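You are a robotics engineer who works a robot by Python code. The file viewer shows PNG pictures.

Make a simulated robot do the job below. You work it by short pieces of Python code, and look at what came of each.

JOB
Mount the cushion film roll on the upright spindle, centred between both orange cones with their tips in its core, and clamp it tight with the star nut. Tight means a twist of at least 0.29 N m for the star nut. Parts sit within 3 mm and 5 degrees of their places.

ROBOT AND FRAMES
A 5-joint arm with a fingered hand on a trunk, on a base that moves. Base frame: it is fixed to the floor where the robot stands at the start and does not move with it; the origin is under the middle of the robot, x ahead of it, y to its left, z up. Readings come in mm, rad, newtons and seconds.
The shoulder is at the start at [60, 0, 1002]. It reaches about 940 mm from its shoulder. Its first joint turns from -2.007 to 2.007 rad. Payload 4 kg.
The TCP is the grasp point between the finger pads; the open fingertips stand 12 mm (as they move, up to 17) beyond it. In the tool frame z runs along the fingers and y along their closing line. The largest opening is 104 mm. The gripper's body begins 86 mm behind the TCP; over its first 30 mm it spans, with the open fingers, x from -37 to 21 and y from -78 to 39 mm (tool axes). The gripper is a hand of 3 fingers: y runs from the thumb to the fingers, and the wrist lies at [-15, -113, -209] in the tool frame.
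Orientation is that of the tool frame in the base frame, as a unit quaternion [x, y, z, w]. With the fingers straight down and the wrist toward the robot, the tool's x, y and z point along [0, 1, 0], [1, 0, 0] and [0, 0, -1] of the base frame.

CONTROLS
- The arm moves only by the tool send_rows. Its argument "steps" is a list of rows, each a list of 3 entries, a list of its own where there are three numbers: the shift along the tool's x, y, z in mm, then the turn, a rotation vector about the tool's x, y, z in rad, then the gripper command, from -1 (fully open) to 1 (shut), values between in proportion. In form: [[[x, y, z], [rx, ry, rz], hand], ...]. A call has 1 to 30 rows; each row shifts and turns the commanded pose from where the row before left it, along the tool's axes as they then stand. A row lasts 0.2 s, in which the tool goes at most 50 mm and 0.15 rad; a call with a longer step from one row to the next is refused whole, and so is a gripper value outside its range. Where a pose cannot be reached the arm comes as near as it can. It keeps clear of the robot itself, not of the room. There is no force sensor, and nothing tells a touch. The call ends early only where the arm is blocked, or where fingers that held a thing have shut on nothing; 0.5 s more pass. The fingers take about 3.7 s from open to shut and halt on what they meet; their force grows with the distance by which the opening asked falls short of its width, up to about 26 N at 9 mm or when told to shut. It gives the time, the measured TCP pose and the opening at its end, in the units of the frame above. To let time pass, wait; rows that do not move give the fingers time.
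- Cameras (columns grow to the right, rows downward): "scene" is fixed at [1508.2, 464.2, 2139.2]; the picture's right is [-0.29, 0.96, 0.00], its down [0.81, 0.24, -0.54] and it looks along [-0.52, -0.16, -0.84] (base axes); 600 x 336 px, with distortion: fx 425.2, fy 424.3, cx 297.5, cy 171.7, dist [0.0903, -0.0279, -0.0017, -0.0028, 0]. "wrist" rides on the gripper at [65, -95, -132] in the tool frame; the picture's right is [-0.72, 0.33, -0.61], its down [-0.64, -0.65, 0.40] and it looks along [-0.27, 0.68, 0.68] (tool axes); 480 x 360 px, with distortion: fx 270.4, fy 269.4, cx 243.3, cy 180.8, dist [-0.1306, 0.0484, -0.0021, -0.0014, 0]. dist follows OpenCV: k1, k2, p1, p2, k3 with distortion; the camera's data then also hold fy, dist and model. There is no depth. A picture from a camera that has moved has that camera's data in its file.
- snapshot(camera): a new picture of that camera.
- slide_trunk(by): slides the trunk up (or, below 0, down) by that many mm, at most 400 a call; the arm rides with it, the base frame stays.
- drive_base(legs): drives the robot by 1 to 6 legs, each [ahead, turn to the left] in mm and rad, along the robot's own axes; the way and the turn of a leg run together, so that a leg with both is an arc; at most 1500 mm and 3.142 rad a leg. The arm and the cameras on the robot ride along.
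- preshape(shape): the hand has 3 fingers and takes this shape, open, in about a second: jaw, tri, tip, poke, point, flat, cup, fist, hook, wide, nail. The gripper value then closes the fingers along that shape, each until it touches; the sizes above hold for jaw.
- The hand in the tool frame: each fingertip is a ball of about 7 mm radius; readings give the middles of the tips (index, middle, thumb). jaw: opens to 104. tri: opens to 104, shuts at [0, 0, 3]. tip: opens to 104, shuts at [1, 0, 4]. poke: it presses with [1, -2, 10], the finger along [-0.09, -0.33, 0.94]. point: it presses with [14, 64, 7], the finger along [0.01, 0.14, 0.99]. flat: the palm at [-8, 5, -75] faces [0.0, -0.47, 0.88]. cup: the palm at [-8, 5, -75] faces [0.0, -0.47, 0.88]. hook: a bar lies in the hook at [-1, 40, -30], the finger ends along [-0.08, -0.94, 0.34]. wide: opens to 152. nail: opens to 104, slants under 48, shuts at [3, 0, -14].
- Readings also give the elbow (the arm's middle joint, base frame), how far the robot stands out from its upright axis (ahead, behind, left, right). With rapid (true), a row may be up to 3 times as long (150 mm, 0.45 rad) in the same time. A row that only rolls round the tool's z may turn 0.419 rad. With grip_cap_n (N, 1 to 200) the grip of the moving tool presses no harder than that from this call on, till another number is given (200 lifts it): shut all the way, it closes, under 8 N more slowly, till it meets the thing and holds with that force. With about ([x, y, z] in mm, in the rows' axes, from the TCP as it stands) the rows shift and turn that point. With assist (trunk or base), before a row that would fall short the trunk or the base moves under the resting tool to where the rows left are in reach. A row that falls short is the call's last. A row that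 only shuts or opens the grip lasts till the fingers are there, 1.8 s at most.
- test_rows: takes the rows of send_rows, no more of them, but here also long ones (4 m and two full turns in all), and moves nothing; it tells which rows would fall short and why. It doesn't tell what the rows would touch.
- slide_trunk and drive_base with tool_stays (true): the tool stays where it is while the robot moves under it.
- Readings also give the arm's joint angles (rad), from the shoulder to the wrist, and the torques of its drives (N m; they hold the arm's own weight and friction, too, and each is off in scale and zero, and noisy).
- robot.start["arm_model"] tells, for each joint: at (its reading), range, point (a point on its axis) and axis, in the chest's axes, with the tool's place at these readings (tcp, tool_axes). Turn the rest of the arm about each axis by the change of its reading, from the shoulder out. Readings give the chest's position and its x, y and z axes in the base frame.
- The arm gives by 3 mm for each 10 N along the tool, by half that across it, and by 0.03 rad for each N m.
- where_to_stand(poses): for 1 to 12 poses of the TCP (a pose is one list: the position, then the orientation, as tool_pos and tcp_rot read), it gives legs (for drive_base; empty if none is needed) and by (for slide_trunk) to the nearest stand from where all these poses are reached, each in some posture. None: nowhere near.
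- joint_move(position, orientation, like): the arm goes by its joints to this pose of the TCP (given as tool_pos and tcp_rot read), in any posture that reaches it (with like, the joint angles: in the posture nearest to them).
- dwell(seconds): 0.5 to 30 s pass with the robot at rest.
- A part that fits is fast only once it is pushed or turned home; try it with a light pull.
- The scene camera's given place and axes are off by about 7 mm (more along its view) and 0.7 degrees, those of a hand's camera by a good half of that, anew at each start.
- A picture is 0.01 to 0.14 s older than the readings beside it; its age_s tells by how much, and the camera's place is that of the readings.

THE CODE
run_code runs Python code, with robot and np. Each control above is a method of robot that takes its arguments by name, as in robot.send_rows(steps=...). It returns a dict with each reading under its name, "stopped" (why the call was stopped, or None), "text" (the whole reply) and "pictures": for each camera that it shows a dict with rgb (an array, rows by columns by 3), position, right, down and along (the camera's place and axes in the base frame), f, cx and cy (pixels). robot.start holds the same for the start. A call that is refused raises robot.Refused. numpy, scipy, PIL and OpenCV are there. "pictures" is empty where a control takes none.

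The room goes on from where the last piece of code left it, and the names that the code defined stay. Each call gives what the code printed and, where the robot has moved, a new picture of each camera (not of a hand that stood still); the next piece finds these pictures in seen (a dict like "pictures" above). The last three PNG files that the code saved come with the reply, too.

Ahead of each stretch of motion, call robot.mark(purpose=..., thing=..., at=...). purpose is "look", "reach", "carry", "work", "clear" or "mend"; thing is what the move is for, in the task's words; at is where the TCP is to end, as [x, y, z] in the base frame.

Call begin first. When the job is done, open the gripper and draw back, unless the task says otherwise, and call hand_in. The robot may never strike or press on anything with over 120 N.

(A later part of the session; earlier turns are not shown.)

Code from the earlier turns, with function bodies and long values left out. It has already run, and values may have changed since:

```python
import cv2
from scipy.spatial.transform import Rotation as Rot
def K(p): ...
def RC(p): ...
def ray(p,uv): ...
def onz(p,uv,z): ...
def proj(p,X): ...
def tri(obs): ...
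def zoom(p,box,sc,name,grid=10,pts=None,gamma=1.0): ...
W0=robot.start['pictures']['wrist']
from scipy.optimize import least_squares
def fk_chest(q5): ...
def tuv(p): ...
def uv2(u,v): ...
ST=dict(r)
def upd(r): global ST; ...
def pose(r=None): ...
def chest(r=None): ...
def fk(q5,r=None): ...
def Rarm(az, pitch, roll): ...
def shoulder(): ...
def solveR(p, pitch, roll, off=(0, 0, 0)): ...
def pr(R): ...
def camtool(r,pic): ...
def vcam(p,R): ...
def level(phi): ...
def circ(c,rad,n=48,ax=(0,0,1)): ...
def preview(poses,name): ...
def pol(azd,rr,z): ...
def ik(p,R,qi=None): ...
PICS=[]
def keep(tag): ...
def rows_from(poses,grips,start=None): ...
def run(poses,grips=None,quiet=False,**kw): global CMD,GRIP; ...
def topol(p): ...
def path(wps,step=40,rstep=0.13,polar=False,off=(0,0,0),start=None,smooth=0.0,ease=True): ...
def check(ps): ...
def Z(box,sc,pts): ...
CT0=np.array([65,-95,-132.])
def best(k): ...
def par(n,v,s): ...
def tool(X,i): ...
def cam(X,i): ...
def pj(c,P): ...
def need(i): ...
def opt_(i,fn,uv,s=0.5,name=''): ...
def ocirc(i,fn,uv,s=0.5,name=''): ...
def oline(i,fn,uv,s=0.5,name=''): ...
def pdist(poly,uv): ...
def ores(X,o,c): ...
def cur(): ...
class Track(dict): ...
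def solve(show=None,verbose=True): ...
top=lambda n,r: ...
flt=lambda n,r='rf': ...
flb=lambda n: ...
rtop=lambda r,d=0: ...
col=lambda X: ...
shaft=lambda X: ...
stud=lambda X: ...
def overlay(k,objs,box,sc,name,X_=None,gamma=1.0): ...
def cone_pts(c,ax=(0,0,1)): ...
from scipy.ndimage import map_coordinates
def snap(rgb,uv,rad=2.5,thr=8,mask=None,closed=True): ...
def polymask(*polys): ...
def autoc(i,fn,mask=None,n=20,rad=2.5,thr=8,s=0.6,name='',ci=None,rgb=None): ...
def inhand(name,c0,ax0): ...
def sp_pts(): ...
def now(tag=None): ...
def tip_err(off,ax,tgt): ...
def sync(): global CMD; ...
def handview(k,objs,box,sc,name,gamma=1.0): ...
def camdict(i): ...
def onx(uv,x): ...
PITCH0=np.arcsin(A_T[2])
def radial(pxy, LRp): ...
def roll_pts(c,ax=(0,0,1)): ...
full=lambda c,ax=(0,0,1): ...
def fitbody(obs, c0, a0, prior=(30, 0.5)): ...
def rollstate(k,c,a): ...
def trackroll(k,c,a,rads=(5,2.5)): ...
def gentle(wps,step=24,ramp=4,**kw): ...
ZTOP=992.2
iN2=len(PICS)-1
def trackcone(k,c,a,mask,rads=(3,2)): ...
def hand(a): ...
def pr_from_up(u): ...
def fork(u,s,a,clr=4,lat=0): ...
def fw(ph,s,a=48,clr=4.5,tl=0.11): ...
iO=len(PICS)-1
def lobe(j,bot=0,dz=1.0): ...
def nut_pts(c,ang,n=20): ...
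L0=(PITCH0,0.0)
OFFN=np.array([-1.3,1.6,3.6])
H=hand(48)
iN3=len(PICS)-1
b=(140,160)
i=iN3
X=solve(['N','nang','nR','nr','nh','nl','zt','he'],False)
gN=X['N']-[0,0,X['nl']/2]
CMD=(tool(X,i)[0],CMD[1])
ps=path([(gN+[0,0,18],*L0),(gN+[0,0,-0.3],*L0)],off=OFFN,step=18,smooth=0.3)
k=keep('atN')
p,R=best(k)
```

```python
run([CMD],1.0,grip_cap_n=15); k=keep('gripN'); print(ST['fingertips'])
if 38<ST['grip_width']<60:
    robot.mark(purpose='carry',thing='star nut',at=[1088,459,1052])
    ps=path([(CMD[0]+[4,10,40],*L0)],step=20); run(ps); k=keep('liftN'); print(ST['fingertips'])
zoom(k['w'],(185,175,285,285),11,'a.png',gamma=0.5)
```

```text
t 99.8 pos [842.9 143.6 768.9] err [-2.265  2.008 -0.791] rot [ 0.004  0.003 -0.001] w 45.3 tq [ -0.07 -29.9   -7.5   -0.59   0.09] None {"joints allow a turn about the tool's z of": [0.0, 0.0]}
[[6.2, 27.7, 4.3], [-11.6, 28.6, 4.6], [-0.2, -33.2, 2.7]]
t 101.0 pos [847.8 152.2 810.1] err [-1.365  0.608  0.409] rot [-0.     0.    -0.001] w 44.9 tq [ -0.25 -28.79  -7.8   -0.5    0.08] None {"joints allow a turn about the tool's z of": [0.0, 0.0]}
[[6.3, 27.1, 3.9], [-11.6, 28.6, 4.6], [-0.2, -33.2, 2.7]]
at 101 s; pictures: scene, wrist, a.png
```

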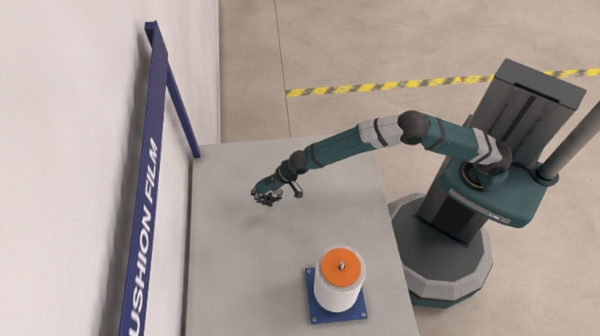

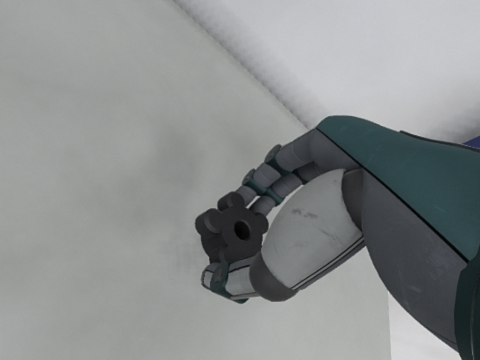

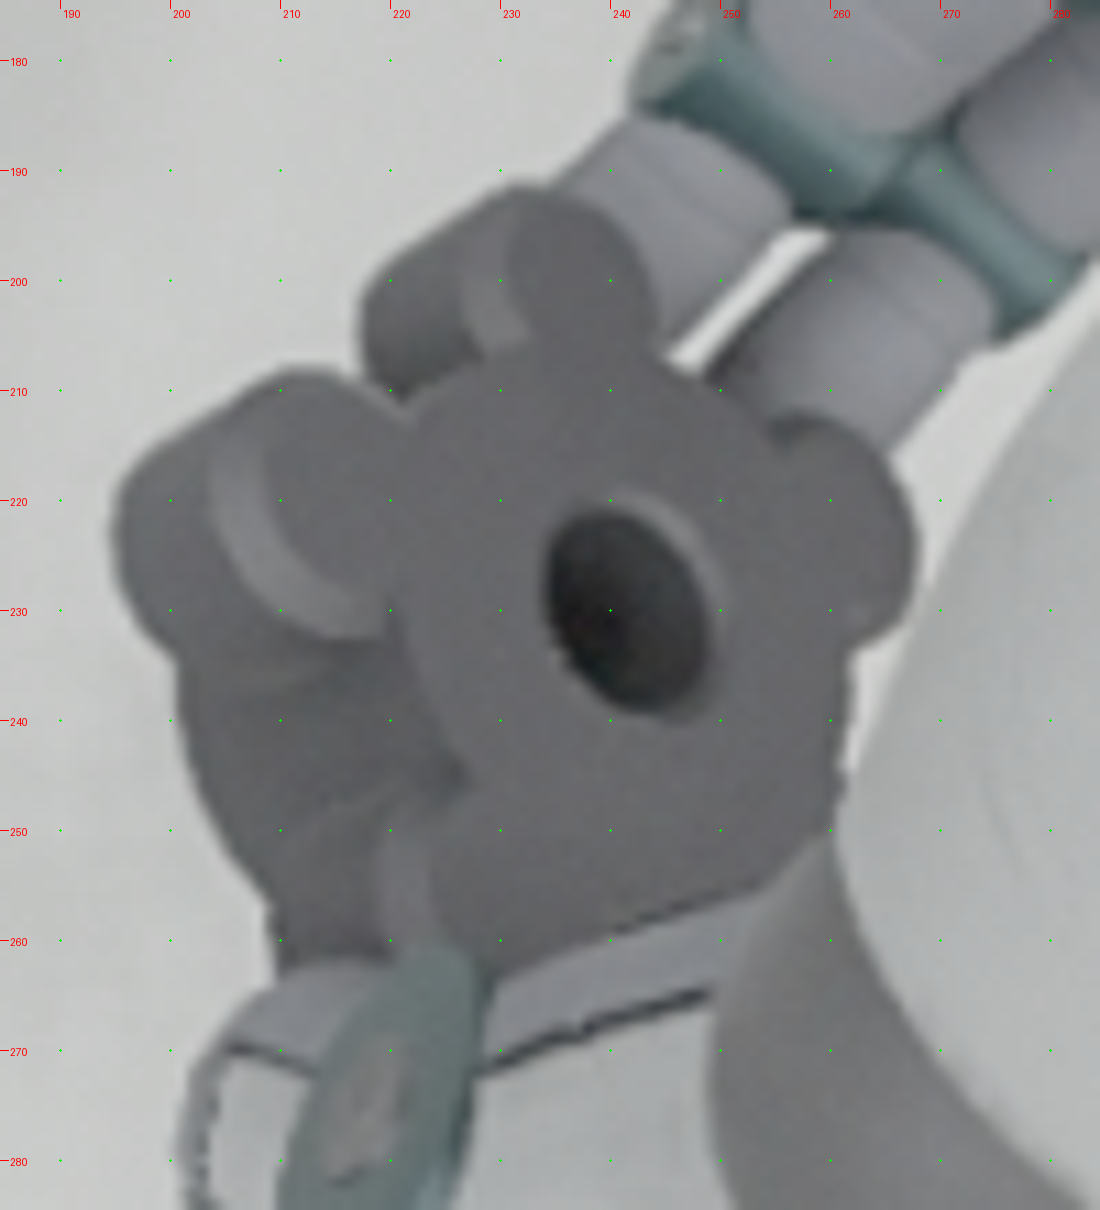

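```python
from scipy.spatial import ConvexHull
NP=dict(R=X['nR'],r=X['nr'],h=X['nh'],l=X['nl'],H=X['N'][2]-X['zt'],ch=1.3)
def nut_parts(P=None):
    P=P or NP; t=np.linspace(0,2*np.pi,36,endpoint=False); cs=np.c_[np.cos(t),np.sin(t),0*t]
    parts=[np.vstack([cs*P['h'],cs*P['h']-[0,0,P['H']]])]
    for j in range(5):
        c=P['R']*np.array([np.cos(j*2*np.pi/5),np.sin(j*2*np.pi/5),0]); r,ch,l=P['r'],P['ch'],P['l']
        parts.append(c+np.vstack([cs*(r-ch),cs*r-[0,0,ch],cs*r-[0,0,l-ch],cs*(r-ch)-[0,0,l]]))
    return parts
def hulls(cm,c,Rn,P=None):
    out=[]
    for q in nut_parts(P): uv=pj(cm,c+q@Rn.T); h=ConvexHull(uv); out.append((uv[h.vertices],h.equations))
    return out
def sdist(hs,uv): return np.min([(uv@e[:,:2].T+e[:,2]).max(1) for _,e in hs],axis=0)
def outline(hs,sp=1.5):
    P=[];Nn=[]
    for v,_ in hs:
        v=np.vstack([v,v[:1]]); s=np.r_[0,np.cumsum(np.linalg.norm(np.diff(v,axis=0),axis=1))]; t=np.arange(0,s[-1],sp); q=np.c_[np.interp(t,s,v[:,0]),np.interp(t,s,v[:,1])]
        tg=np.roll(q,-1,0)-np.roll(q,1,0); n=np.c_[tg[:,1],-tg[:,0]];n/=np.linalg.norm(n,axis=1)[:,None]; m=sdist(hs,q+2*n)>1.7; P.append(q[m]);Nn.append(n[m])
    return np.vstack(P),np.vstack(Nn)
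def nut_edges(rgb,hs,mask,rad):
    q,n=outline(hs); s=np.arange(-rad-1.5,rad+1.51,0.1); P=q[:,None]+n[:,None]*s[None,:,None]
    I=map_coordinates(rgb[...,0].astype(float),[P[...,1],P[...,0]],order=3,mode='nearest'); out=[]
    for i in range(len(q)):
        if not(3<q[i,0]<476 and 3<q[i,1]<356) or (mask is not None and mask[int(q[i,1]),int(q[i,0])]): continue
        g=I[i,20:]-I[i,:-20]; j=g.argmax()
        if g[j]>32 and 3<j<len(g)-4 and I[i,j]<75: out.append(P[i,j+10])
    return np.array(out)
def fitnut(views,c,Rn,rads=(3,1.5),sig=(10,10,10,.2,.2,.5),quiet=False):
    c0=np.array(c,float);R0=Rn; v=np.zeros(6); un=lambda v:(c0+v[:3],R0@cv2.Rodrigues(v[3:])[0])
    for rad in rads:
        E=[nut_edges(rgb,hulls(cm,*un(v)),mask,rad) for cm,rgb,mask in views]
        s=least_squares(lambda v:np.concatenate([sdist(hulls(vw[0],*un(v)),e) for vw,e in zip(views,E) if len(e)]+[0.3*v/np.array(sig)]),v,loss='soft_l1',f_scale=0.5,x_scale=[1,1,1,.05,.05,.05]); v=s.x
    if not quiet: print('nut rms',np.sqrt(np.mean(s.fun**2)).round(2),'n',len(s.fun)-6,'sd',0.4*np.sqrt(np.diag(np.linalg.inv(s.jac.T@s.jac))))
    return (*un(v),E)
Rz=lambda a:Rot.from_rotvec([0,0,a]).as_matrix()
# calibrate the outline model on the pictures of the nut on the table
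vs=[(cam(X,i),PICS[i]['w']['rgb'],None) for i in (iN2,iN3,7)]
E=[nut_edges(rgb,hulls(cm,X['N'],Rz(X['nang'])),None,2) for cm,rgb,_ in vs]; keys=list(NP)
def f(v):
    P=dict(zip(keys,v[:6])); return np.concatenate([sdist(hulls(vw[0],X['N']+v[7+3*j:10+3*j],Rz(v[6]),P),e) for j,(vw,e) in enumerate(zip(vs,E))]+[v[7:]*0.8])
s=least_squares(f,np.r_[[NP[k_] for k_ in keys],X['nang'],np.zeros(9)],loss='soft_l1',f_scale=0.5); print(s.x,np.sqrt(np.mean(s.fun**2))); NP=dict(zip(keys,s.x[:6]))
HM7=polymask([(201,280),(208,266),(228,263),(254,257),(263,250),(272,222),(300,182),(480,148),(480,360),(280,302),(238,302)],[(238,190),(243,184),(280,170),(280,200),(264,212),(252,207),(244,203)])
p,R=best(PICS[-2]); cN=R.T@(X['N']-p); RN=R.T@Rz(X['nang'])
cN0,RN0,_=fitnut([(cam(X,'t'),PICS[-2]['w']['rgb'],HM7)],cN,RN,(6,3,1.5)); print(cN,cN0,R@RN0[:,2])
cN,RN,E=fitnut([(cam(X,'t'),PICS[-1]['w']['rgb'],HM7)],cN0,RN0); print(cN,RN[:,2])
zoom(PICS[-1]['w'],(185,175,285,285),9,'a.png',10,outline(hulls(cam(X,'t'),cN,RN))[0],gamma=0.5)
mN=cN-RN[:,2]*NP['H']; TIP=np.r_[X['S'],X['ztip']]; sync()
ps=path([((985,325,1045),*L0),(TIP+[-4,-5,34],*L0),(TIP+[0,0,22],*L0)],off=mN,smooth=0.4,step=44); check(ps); run(ps); k=keep('overN'); iV=len(PICS)-1
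overlay(k,[circ(np.r_[X['S'],1002.5],55,72),circ(np.r_[X['S'],ZTOP],X['rr'],90)]+sp_pts()[:1],(80,160,290,320),6,'b.png')
```

```text
[20.043  7.81  17.091 14.647 23.545  1.827 -1.913  0.195 -0.359  0.126  0.03  -0.07   0.359  0.181 -0.253  0.271] 0.10723797538103604
nut rms 0.09 n 65 sd [0.114 0.263 0.363 0.01  0.007 0.004]
[-0.293  3.697 -3.25 ] [-0.755  0.168 -4.31 ] [ 0.017 -0.013  1.   ]
nut rms 0.11 n 78 sd [0.107 0.239 0.336 0.009 0.006 0.004]
[-0.941 -0.113 -4.349] [-0.013  0.007 -1.   ]
13 rows; worst 0.05 qmin [ 0.345  0.343  1.241  0.373 -0.   ] qmax [0.893 0.882 1.404 0.769 0.   ]
t 104.1 pos [1088.6  459.2 1073.2] err [-0.416 -0.573 -0.607] rot [-0.002 -0.001 -0.003] w 43.9 tq [ -0.76 -20.54  -8.25  -0.61   0.1 ] None {"joints allow a turn about the tool's z of": [0.0, 0.0]}
at 104 s; pictures: scene, wrist, a.png, b.png
```

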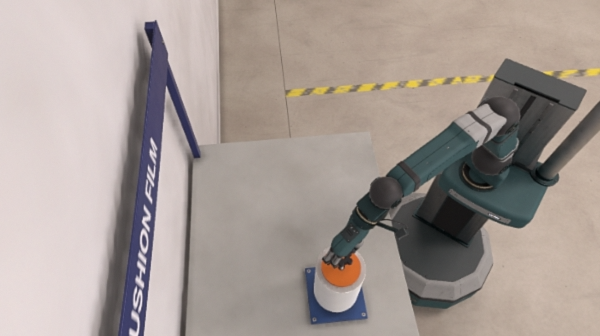

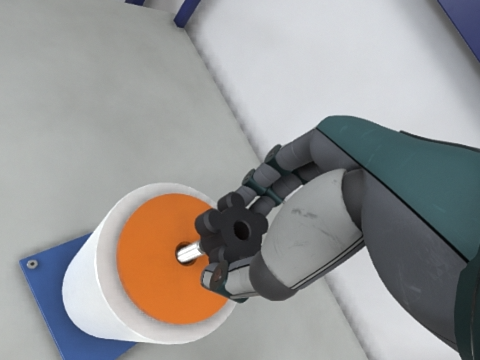

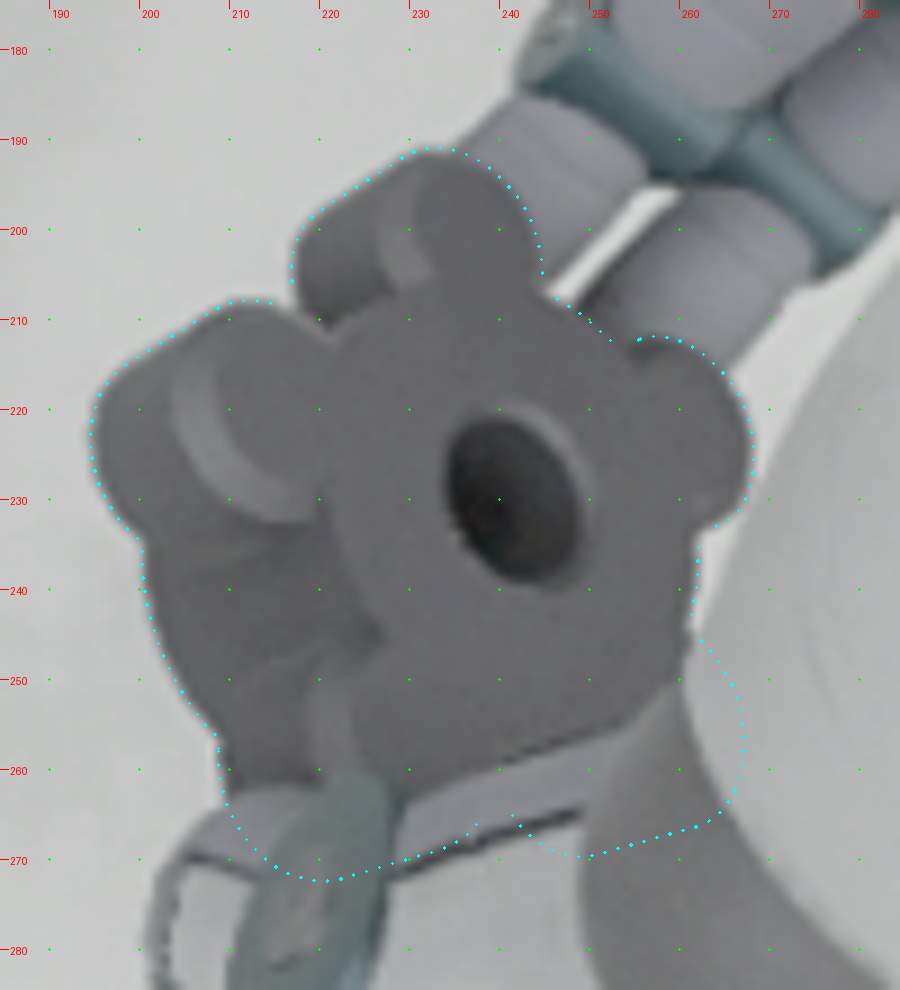

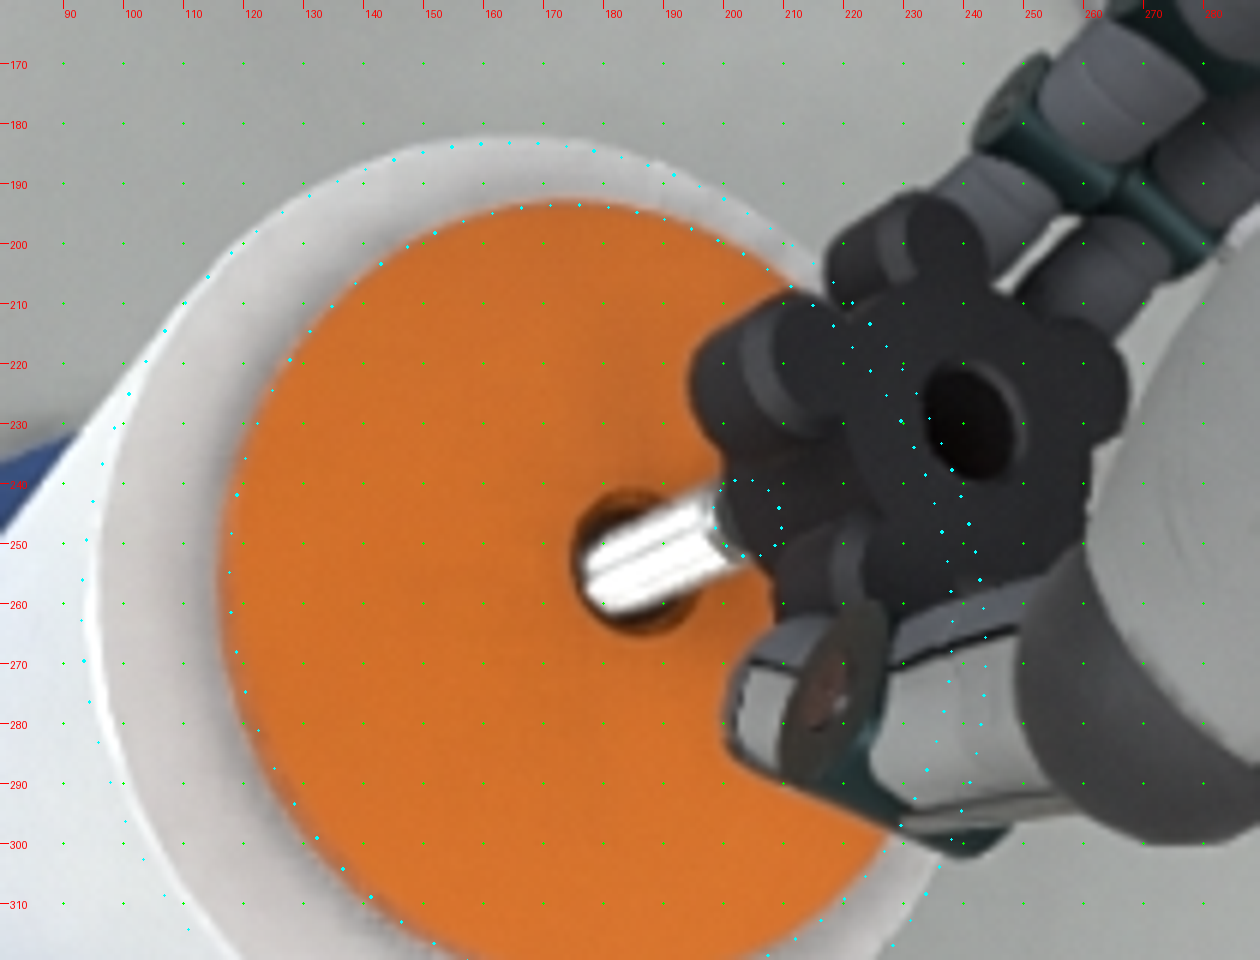

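```python
par('F',[*X['S'],1002.5],[0.6,0.6,3]); FL=lambda X:(X['F'],X['rf'])
HM8=polymask([(193,222),(210,206),(217,196),(243,184),(280,135),(325,115),(480,148),(480,360),(280,302),(238,302),(201,285)])
b=(80,160)
autoc(iV,FL,HM8,n=32,rad=1.8,s=0.5); autoc(iV,lambda X:(X['F'],X['rch']),polymask([(188,246),(205,238),(205,255),(190,258)]),n=10,rad=1.5)
oline(iV,stud,Z(b,6,[(650,513),(690,494),(700,578),(730,567)]),0.6,'stud')
ocirc(iO,FL,Z((60,130),6,[(1175,640),(1168,730),(1130,576),(1050,655),(1000,745),(955,835),(845,1160),(1015,1165)]),0.6,'F')
X=solve(['he','S','ztip','F','rf','n%d'%iV],False); TIP=np.r_[X['S'],X['ztip']]
def locate(k,mask=HM8,rads=(3,1.6)):
    # tool pose from the readings, refined by the flange's outline
    p,R=best(k); t,M,_=cam(X,'t'); v=np.zeros(6)
    mk=lambda v:(p+v[:3],R@cv2.Rodrigues(v[3:])[0]); cm=lambda v:(mk(v)[0]+mk(v)[1]@t,mk(v)[1]@M,W0)
    for rad in rads:
        e=snap(k['w']['rgb'],pj(cm(v),circ(X['F'],X['rf'],60)),rad,14,mask)
        if len(e)<5: break
        v=least_squares(lambda v:np.r_[pdist(pj(cm(v),circ(X['F'],X['rf'],120)),e)/0.5,v[:3]/0.6,v[3:]/0.0012],v,loss='soft_l1',x_scale=[1,1,1,.003,.003,.003]).x
    return (*mk(v),cm(v))
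def nutstate(k):
    global cN,RN,mN
    cN,RN,_=fitnut([(cam(X,'t'),k['w']['rgb'],HM7)],cN,RN,quiet=True); mN=cN-RN[:,2]*NP['H']
    p,R,_=locate(k); e=p+R@mN-TIP; Rw=R@RN
    print('in hand',cN,'mouth-tip',e,'axis',Rw[:,2],'yaw',np.degrees(np.arctan2(Rw[1,0],Rw[0,0])).round(1),'| readings only',best(k)[0]+best(k)[1]@mN-TIP); return p,R,e
p,R,e=nutstate(PICS[iV]); CMD=(p,CMD[1])
ps=path([(TIP+[0,0,3],*L0)],off=mN,step=9); run(ps); k=keep('nearN'); p,R,e=nutstate(k)
```

```text
he [0.1739, -2.783, -1.8549, 0.0026, 0.0044, 0.0055] +- [0.301 0.409 0.423 0.001 0.001 0.001]
rf [55.0112] +- [0.115]
S [1088.5855, 459.4844] +- [0.382 0.428]
ztip [1032.5351] +- [0.432]
F [1088.4869, 459.7282, 1002.6623] +- [0.346 0.431 0.521]
n42 [-0.3407, -0.0862, 0.1051, 0.0004, -0.0001, 0.0] +- [0.318 0.389 0.436 0.001 0.001 0.001]
cost 134.73222929927533
in hand [-0.685 -0.761 -4.57 ] mouth-tip [-1.153 -1.177 22.377] axis [-0.013 -0.015  1.   ] yaw -75.0 | readings only [-0.801 -0.377 21.98 ]
t 105.2 pos [1089.7  460.8 1053.3] err [ 0.377  1.658 -1.204] rot [-0.001 -0.003 -0.003] w 43.9 tq [ -0.56 -20.52  -8.08  -0.64   0.14] None {"joints allow a turn about the tool's z of": [0.0, 0.0]}
in hand [-0.812 -0.333 -4.073] mouth-tip [0.617 0.253 3.31 ] axis [-0.01  -0.008  1.   ] yaw -74.9 | readings only [0.711 1.198 2.894]
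at 105 s; pictures: scene, wrist
```

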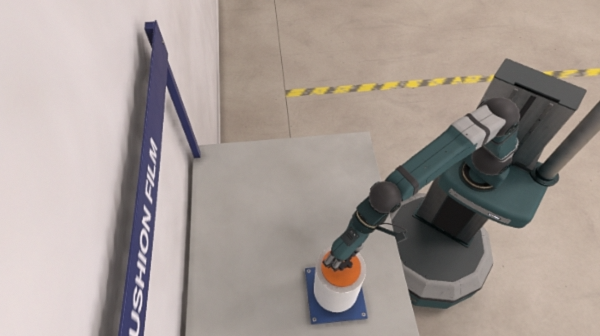

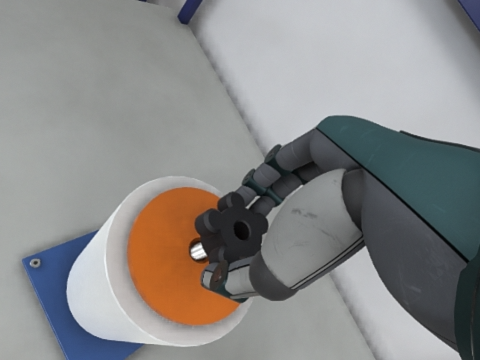

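```python
CMD=(p,CMD[1])
ps=path([(TIP+[0,-0.2,1.5],*L0),(TIP+[0,-0.2,-2.5],*L0)],off=mN,step=2,ease=False); run(ps); k=keep('onN'); p,R,e=nutstate(k); print(ST['fingertips'])
```

```text
t 106.1 pos [1088.6  460.8 1049.9] err [-0.59   1.268  0.395] rot [-0.003 -0.004 -0.003] w 43.9 tq [ -0.54 -18.36  -6.93  -0.18   0.  ] None {"joints allow a turn about the tool's z of": [0.0, 0.0]}
in hand [-0.697 -0.305 -4.353] mouth-tip [-0.421 -0.656 -0.868] axis [0.    0.008 1.   ] yaw -74.9 | readings only [ 0.059  0.297 -1.273]
[[6.3, 27.1, 3.9], [-11.6, 28.6, 4.6], [-0.2, -33.2, 2.7]]
at 106 s; pictures: scene, wrist
```

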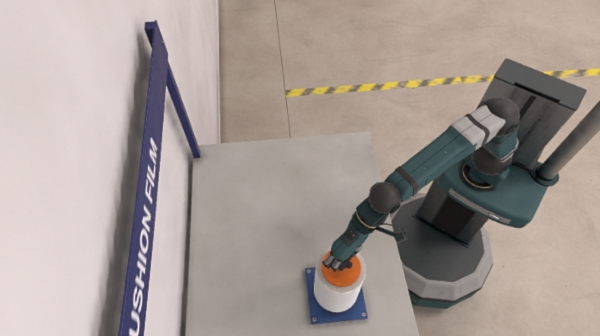

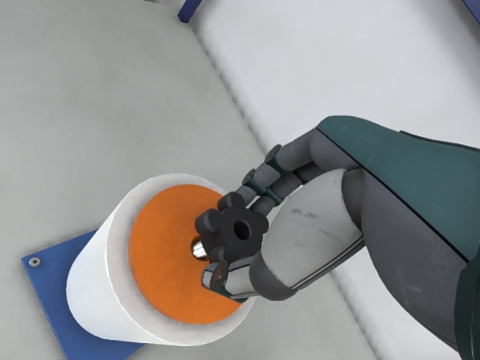

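```python
robot.mark(purpose='work',thing='star nut',at=(TIP+[0,0,17]).tolist())
OG=np.array([-0.8,-0.3,3.6]); g0=CMD[0]+CMD[1]@OG
ps=path([(g0+[0,0,-1.5],*L0),(g0+[0,0,-1.5],*level(np.radians(8)))],off=OG,step=1.5,rstep=0.05,ease=False); run(ps,grip_cap_n=8); k=keep('turnN'); print(ST['fingertips'])
def nutworld(k,c,yaw,mask=HM7,fmask=HM8,rads=(6,3,1.5),sig=(10,10,10,.2,.2,.5),name=None,box=(170,170,290,290)):
    p,R,cm=locate(k,fmask); c,Rn,E=fitnut([(cm,k['w']['rgb'],mask)],c,Rz(np.radians(yaw)),rads,sig)
    yw=np.degrees(np.arctan2(Rn[1,0],Rn[0,0])); print('top-tip',c-TIP,'mouth-tip',c-Rn[:,2]*NP['H']-TIP,'axis',Rn[:,2],'yaw',yw.round(1))
    if name: zoom(k['w'],box,1000//(box[2]-box[0]),name,10,outline(hulls(cm,c,Rn))[0],gamma=0.6)
    return c,yw,p,R
cw,yw,p,R=nutworld(k,TIP+[0,0,22.5],-84,name='a.png'); print('hand z',R[:,2])
```

```text
t 107.8 pos [1088.1  460.1 1046.9] err [-0.772  1.047 -1.181] rot [0.001 0.004 0.001] w 44.5 tq [ -2.69 -20.13  -8.21  -0.31   0.14] None {"joints allow a turn about the tool's z of": [0.0, 0.0]}
[[5.6, 27.7, 4.6], [-11.6, 28.6, 4.6], [-0.2, -33.2, 2.7]]
nut rms 0.14 n 64 sd [0.154 0.221 0.371 0.01  0.007 0.004]
top-tip [-1.164 -1.347 19.03 ] mouth-tip [ 0.062 -0.229 -4.456] axis [-0.052 -0.047  0.998] yaw -86.0
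hand z [ 0.104  0.092 -0.99 ]
at 108 s; pictures: scene, wrist, a.png
```

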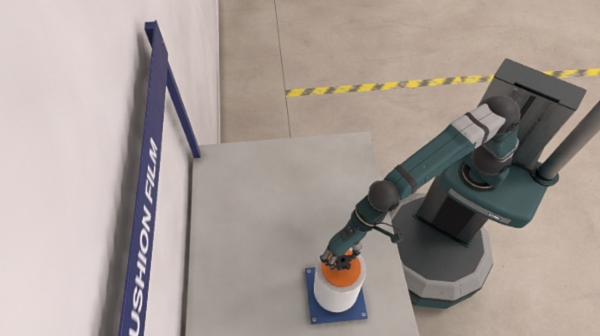

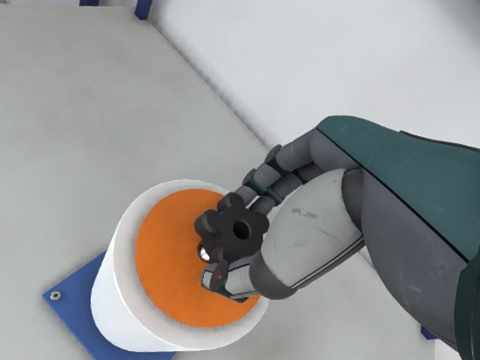

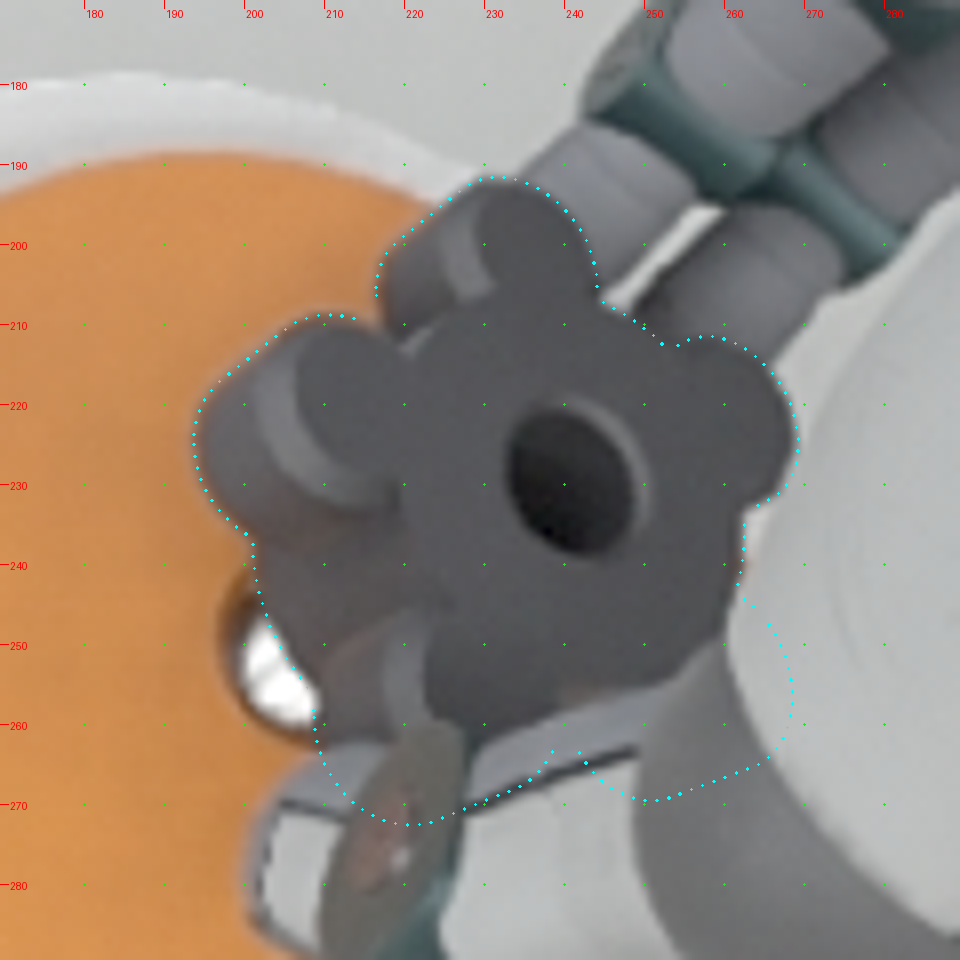

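```python
L2=level(np.radians(2.5))
ps=path([(g0+[0.3,0.3,-2],*L2),(g0+[0.3,0.3,-5],*L2)],off=OG,step=1.5,rstep=0.06,ease=False); run(ps); k=keep('pushN'); print(ST['fingertips'])
cw,yw,p,R=nutworld(k,TIP+[0,0,17.5],-79,name='a.png'); print('hand z',R[:,2],R.T@(cw-p))
```

```text
t 109.4 pos [1088.7  460.3 1043.4] err [-0.709  0.63  -1.137] rot [-0.001 -0.003 -0.001] w 44.6 tq [ -1.95 -20.58  -7.86  -0.42   0.18] None {"joints allow a turn about the tool's z of": [0.0, 0.0]}
[[5.6, 27.7, 4.6], [-11.6, 28.6, 4.6], [-0.2, -33.2, 2.7]]
nut rms 0.2 n 69 sd [0.159 0.221 0.356 0.011 0.007 0.004]
top-tip [ 0.185 -1.064 15.432] mouth-tip [ 0.129 -1.162 -8.112] axis [0.002 0.004 1.   ] yaw -78.9
hand z [ 0.03   0.033 -0.999] [-0.619 -0.046 -3.608]
at 109 s; pictures: scene, wrist, a.png
```

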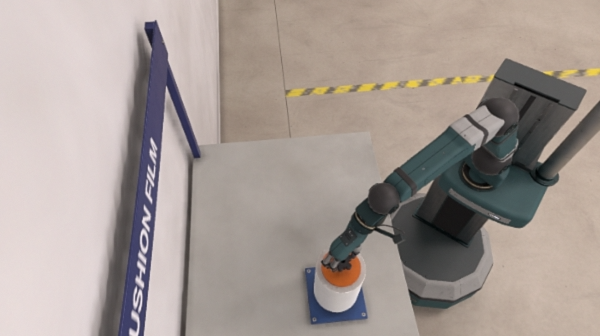

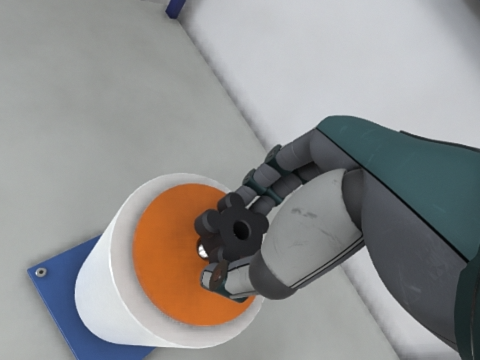

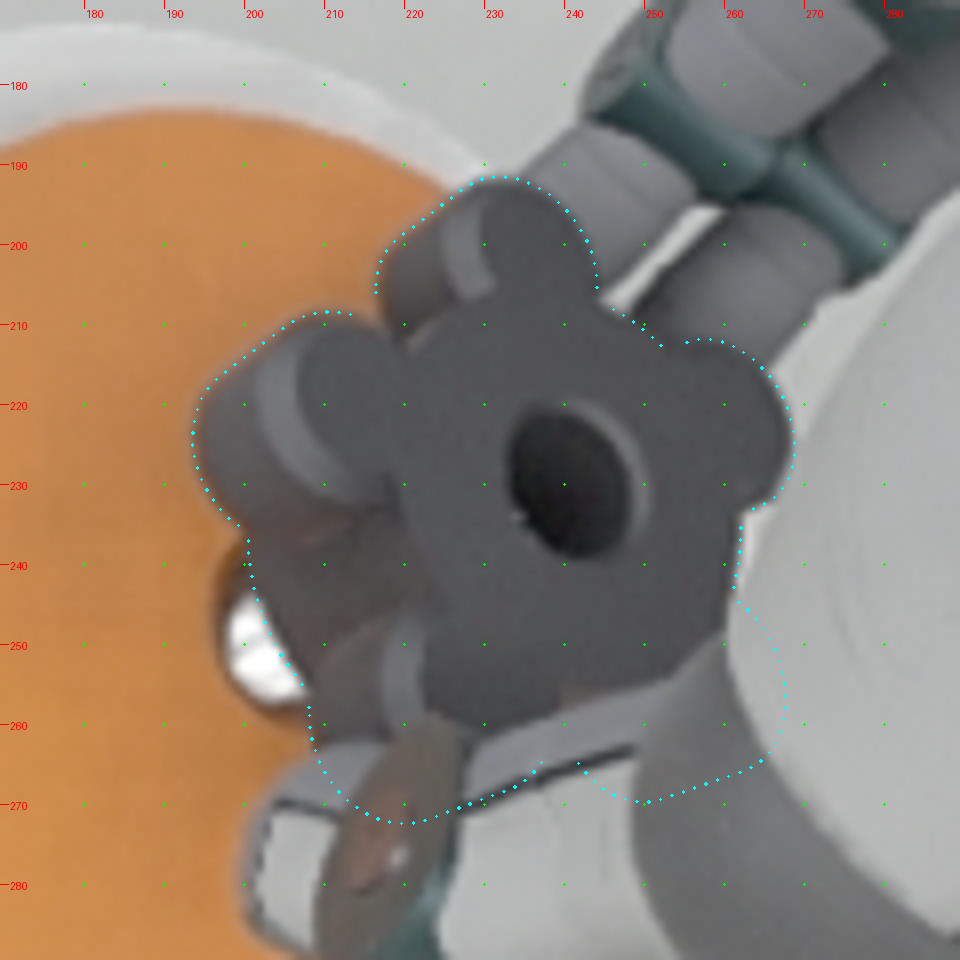

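```python
HM9=polymask([(199,280),(206,262),(228,258),(254,254),(263,250),(272,222),(300,182),(480,148),(480,360),(280,302),(238,302)],[(236,190),(243,184),(280,170),(280,200),(264,212),(252,207),(244,203)])
dz=-5
for it in range(5):
    dz-=4.5
    ps=path([(g0+[-0.2,-0.1,dz],*L2)],off=OG,step=2.5,ease=False); run(ps); k=keep('pushN')
    z0=cw[2]; cw,yw,p,R=nutworld(k,cw-[0,0,3],yw,mask=HM9,name='a.png'); print('   in hand',R.T@(cw-p))
    if ST['joint torques'][5]>0.1 or z0-cw[2]<2.8: break
```

```text
t 110.1 pos [1087.8  461.6 1039.6] err [-1.11   2.331 -0.437] rot [-0.001 -0.003 -0.   ] w 44.6 tq [ -1.14 -19.77  -7.3   -0.33   0.09] None {"joints allow a turn about the tool's z of": [0.0, 0.0]}
nut rms 0.16 n 66 sd [0.168 0.234 0.38  0.012 0.008 0.004]
top-tip [-0.591  0.468 11.352] mouth-tip [ -0.483   0.436 -12.192] axis [-0.005  0.001  1.   ] yaw -79.1
   in hand [-0.54   0.104 -3.617]
t 110.9 pos [1086.5  461.  1035.6] err [-2.41   1.731  0.063] rot [-0.001 -0.003 -0.   ] w 44.6 tq [ -1.05 -19.79  -6.87  -0.12   0.08] None {"joints allow a turn about the tool's z of": [0.0, 0.0]}
nut rms 0.25 n 66 sd [0.173 0.237 0.37  0.011 0.007 0.004]
top-tip [-1.332  0.994  8.562] mouth-tip [ -0.895   1.455 -14.975] axis [-0.019 -0.02   1.   ] yaw -79.2
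   in hand [-0.28  -0.718 -4.692]
at 111 s; pictures: scene, wrist, a.png
```

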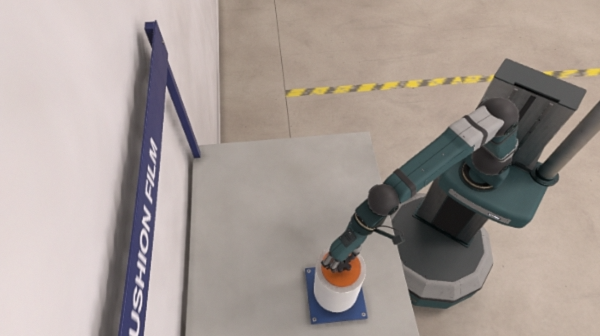

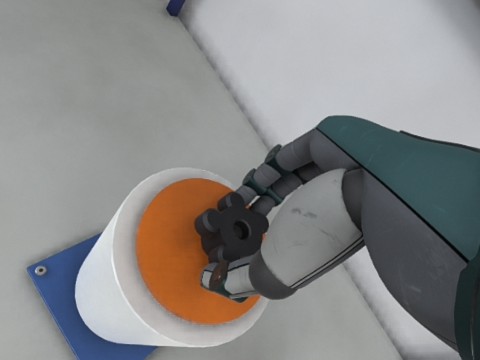

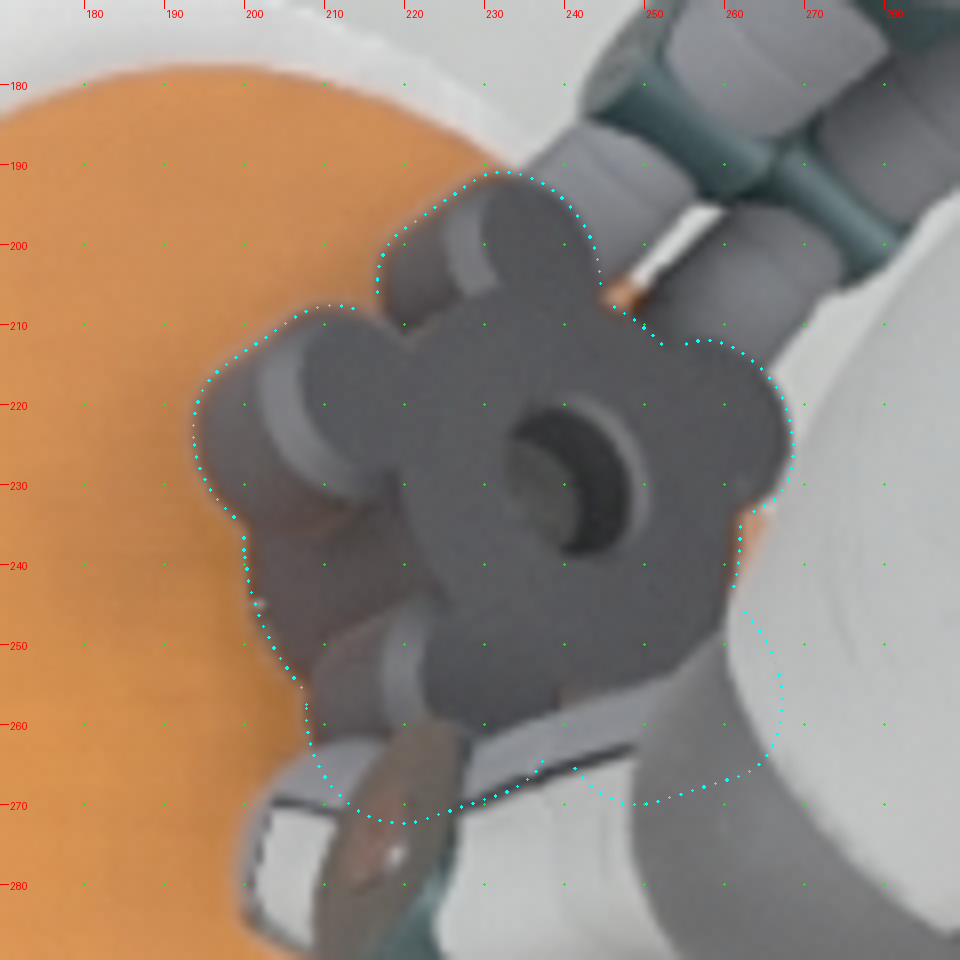

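```python
for it in range(5):
    dz-=3
    ps=path([(g0+[0.4,-0.5,dz],*L2)],off=OG,step=2.5,ease=False); run(ps); k=keep('pushN')
    z0=cw[2]; cw,yw,p,R=nutworld(k,cw-[0,0,2],yw,mask=HM9,name='a.png'); print('   in hand',R.T@(cw-p),ST['fingertips'])
    if ST['joint torques'][5]>0.15 or z0-cw[2]<1.7: break
```

```text
t 111.6 pos [1089.1  460.6 1032.3] err [-0.41   1.731 -0.237] rot [ 0.  0. -0.] w 44.6 tq [ -1.16 -19.96  -8.1   -0.55   0.15] None {"joints allow a turn about the tool's z of": [0.0, 0.0]}
nut rms 0.1 n 67 sd [0.153 0.21  0.336 0.011 0.007 0.004]
top-tip [-0.257  0.888  5.13 ] mouth-tip [ -0.219   1.    -18.414] axis [-0.002 -0.005  1.   ] yaw -79.1
   in hand [-0.354 -0.442 -4.096] [[5.6, 27.7, 4.6], [-11.6, 28.6, 4.6], [-0.2, -33.2, 2.7]]
t 112.2 pos [1090.2  460.5 1030.3] err [0.69  1.631 0.763] rot [-0.001 -0.003 -0.   ] w 44.7 tq [ -2.5  -19.82  -7.34  -0.39   0.24] None {"joints allow a turn about the tool's z of": [0.0, 0.0]}
nut rms 0.08 n 63 sd [0.16  0.217 0.342 0.012 0.008 0.004]
top-tip [-0.516  0.375  2.816] mouth-tip [ -0.756   0.469 -20.727] axis [ 0.01  -0.004  1.   ] yaw -79.1
   in hand [-0.531 -0.523 -4.202] [[5.6, 27.7, 4.6], [-11.6, 28.6, 4.6], [-0.2, -33.2, 2.7]]
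t 112.8 pos [1089.4  460.5 1028.8] err [-0.11   1.631  2.263] rot [-0.001 -0.003 -0.   ] w 44.7 tq [ -1.52 -15.43  -5.34  -0.26   0.08] None {"joints allow a turn about the tool's z of": [0.0, 0.0]}
nut rms 0.1 n 70 sd [0.165 0.225 0.368 0.012 0.008 0.004]
top-tip [-0.449  0.279  2.694] mouth-tip [ -0.555   0.321 -20.85 ] axis [ 0.004 -0.002  1.   ] yaw -79.0
   in hand [-0.561 -0.635 -4.487] [[5.6, 27.7, 4.6], [-11.6, 28.6, 4.6], [-0.3, -33.7, 3.1]]
at 113 s; pictures: scene, wrist, a.png
```

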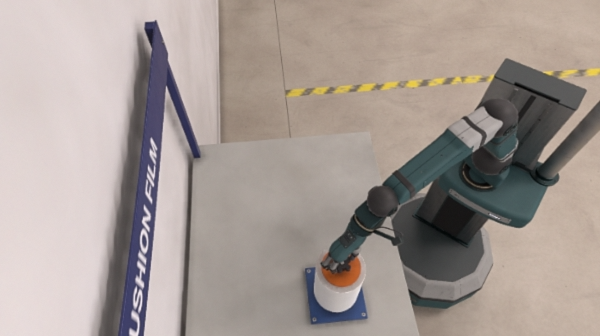

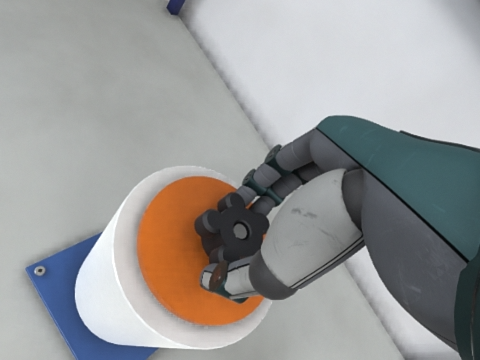

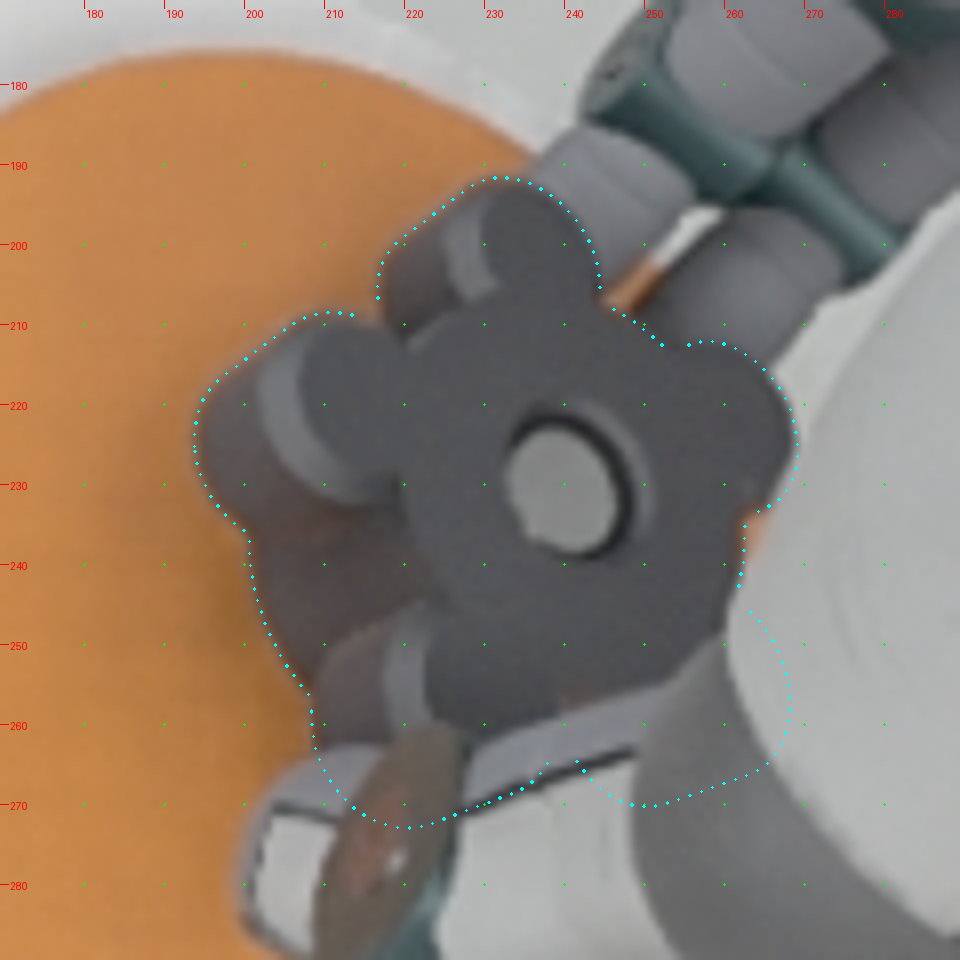

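```python
print('IP',onx((209.5,291),10),onx((212,287),10))
q=solveR(g0+[0.2,-0.3,dz+2],*L2,OG)
run([q],-0.5); run([q],-0.5) if ST['grip_width']<70 else None
k=keep('openN'); print(ST['fingertips'])
HT=polymask([(189,308),(191,286),(214,271),(226,274),(256,252),(263,250),(272,222),(300,182),(254,204),(238,182),(280,135),(325,115),(480,148),(480,360),(280,304),(236,322)])
NM=lambda k,c,yaw,base=HT:(base|polymask(*[v for v,_ in hulls(locate(k,np.ones((360,480),np.uint8))[2],c,Rz(np.radians(yaw)))]))
cw,yw,p,R=nutworld(k,cw,yw,mask=HT,fmask=NM(k,cw,yw),name='a.png')
TH=np.array(ST['fingertips'][2]); t=p+R@TH-cw; print('thumb',np.hypot(*t[:2]),np.degrees(np.arctan2(t[1],t[0])),t[2]); print(p-CMD[0])
```

```text
IP [ 10.    -51.722 -19.177] [ 10.    -49.698 -19.905]
t 113.5 pos [1089.7  461.  1028. ] err [ 0.39   1.931 -0.537] rot [ 0.  0. -0.] w 50.9 tq [ -0.48 -20.28  -7.84  -0.6    0.09] None {"joints allow a turn about the tool's z of": [0.0, 0.0]}
t 114.0 pos [1089.7  461.2 1028.1] err [ 0.39   2.131 -0.437] rot [ 0.  0. -0.] w 77.2 tq [ -0.25 -20.58  -8.12  -0.52   0.05] None {"joints allow a turn about the tool's z of": [0.0, 0.0]}
[[5.9, 45.8, 4.0], [-10.2, 45.9, 3.8], [-0.2, -47.4, 3.1]]
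nut rms 0.11 n 82 sd [0.167 0.296 0.484 0.009 0.006 0.004]
top-tip [-0.142 -0.016  2.334] mouth-tip [ -0.288   0.032 -21.21 ] axis [ 0.006 -0.002  1.   ] yaw -79.2
thumb 46.99062988416506 135.1164583292141 -10.060509522507346
[ 0.975  1.742 -0.637]
at 114 s; pictures: scene, wrist, a.png
```

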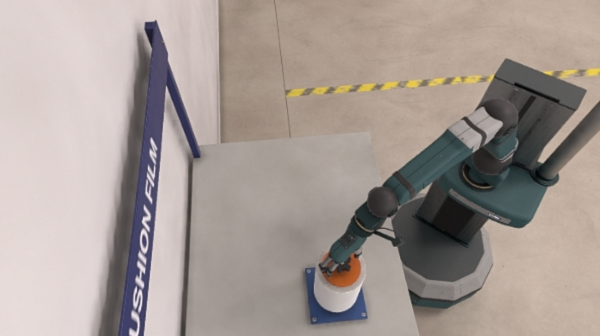

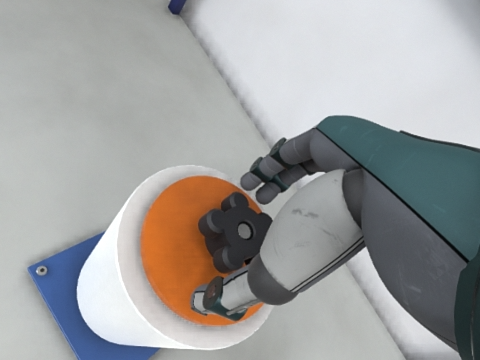

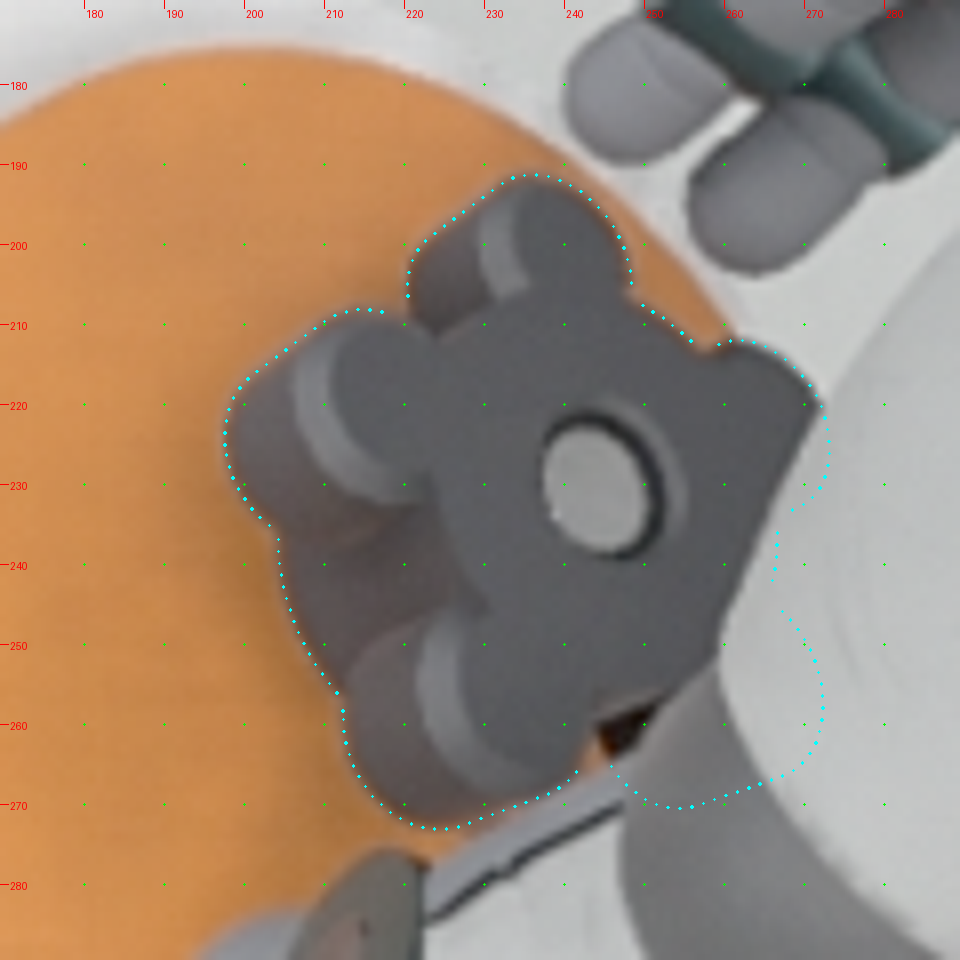

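```python
CMD=(p,CMD[1]); S3=np.r_[X['S'],0]
def thumb(ang,rad,z): a=np.radians(ang); return solveR(S3+[rad*np.cos(a),rad*np.sin(a),z],*L0,TH)
zth=cw[2]-9; RC_=29.3
robot.mark(purpose='work',thing='star nut',at=thumb(30,RC_,zth)[0].tolist())
ps=[thumb(118,42,zth),thumb(103,34,zth),thumb(94,29.5,zth)]+[thumb(a,RC_,zth) for a in (80,62,44,30)]
run(ps); ANG=30; k=keep('crank'); print(ST['fingertips'])
def look(k,c,yaw0,span=36,name='a.png',base=HT):
    # search the lobes' direction, then fit
    cm=locate(k,base|polymask(cv2.convexHull(np.vstack([v for v,_ in hulls(locate(k,np.ones((360,480),np.uint8))[2],c,Rz(0))]).astype(np.int32))[:,0]))[2]
    dark=k['w']['rgb'][...,0]<75; sc=[]; ys=np.arange(yaw0-span,yaw0+span,2.)
    for y in ys:
        m=np.zeros((360,480),np.uint8)
        for v,_ in hulls(cm,c,Rz(np.radians(y))): cv2.fillPoly(m,[np.round(v).astype(np.int32)],1)
        sc.append(((m>0)*(base==0)*(2*dark-1.)).sum())
    y=ys[int(np.argmax(sc))]; u,v=pj(cm,c-[0,0,10])[0].astype(int); v=min(v,295)
    c,y,p,R=nutworld(k,c,y,mask=base,fmask=NM(k,c,y,base),name=name,rads=(3,1.5),sig=(.15,.15,10,.005,.005,.5),box=(u-65,v-65,u+65,v+65))
    t=p+R@np.array(k['st']['fingertips'][2])-c; print('thumb r,ang,dz',np.hypot(*t[:2]).round(1),np.degrees(np.arctan2(t[1],t[0])).round(1),t[2].round(1),'gap',(c[2]-NP['H']-X['F'][2]).round(2),'vs cmd',p-CMD[0] if CMD else None)
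    return np.r_[X['S'],c[2]],y,p,R
cw,yw,p,R=look(k,np.r_[X['S'],cw[2]],yw-66)
```

```text
t 115.9 pos [1152.2  446.5 1029. ] err [-0.135  0.189  0.031] rot [ 0.004  0.005 -0.001] w 78.2 tq [  1.47 -24.76  -7.92  -0.75  -0.07] None {"joints allow a turn about the tool's z of": [0.0, 0.0]}
[[5.9, 45.8, 4.0], [-10.2, 45.9, 3.8], [2.3, -46.1, 2.6]]
nut rms 0.49 n 51 sd [0.082 0.221 0.381 0.007 0.007 0.004]
top-tip [-0.089 -1.763  0.729] mouth-tip [ -0.029  -1.6   -22.815] axis [-0.003 -0.007  1.   ] yaw -132.7
thumb r,ang,dz 32.5 29.0 -8.9 gap 7.06 vs cmd [ 0.323 -1.997 -2.212]
at 116 s; pictures: scene, wrist, a.png
```

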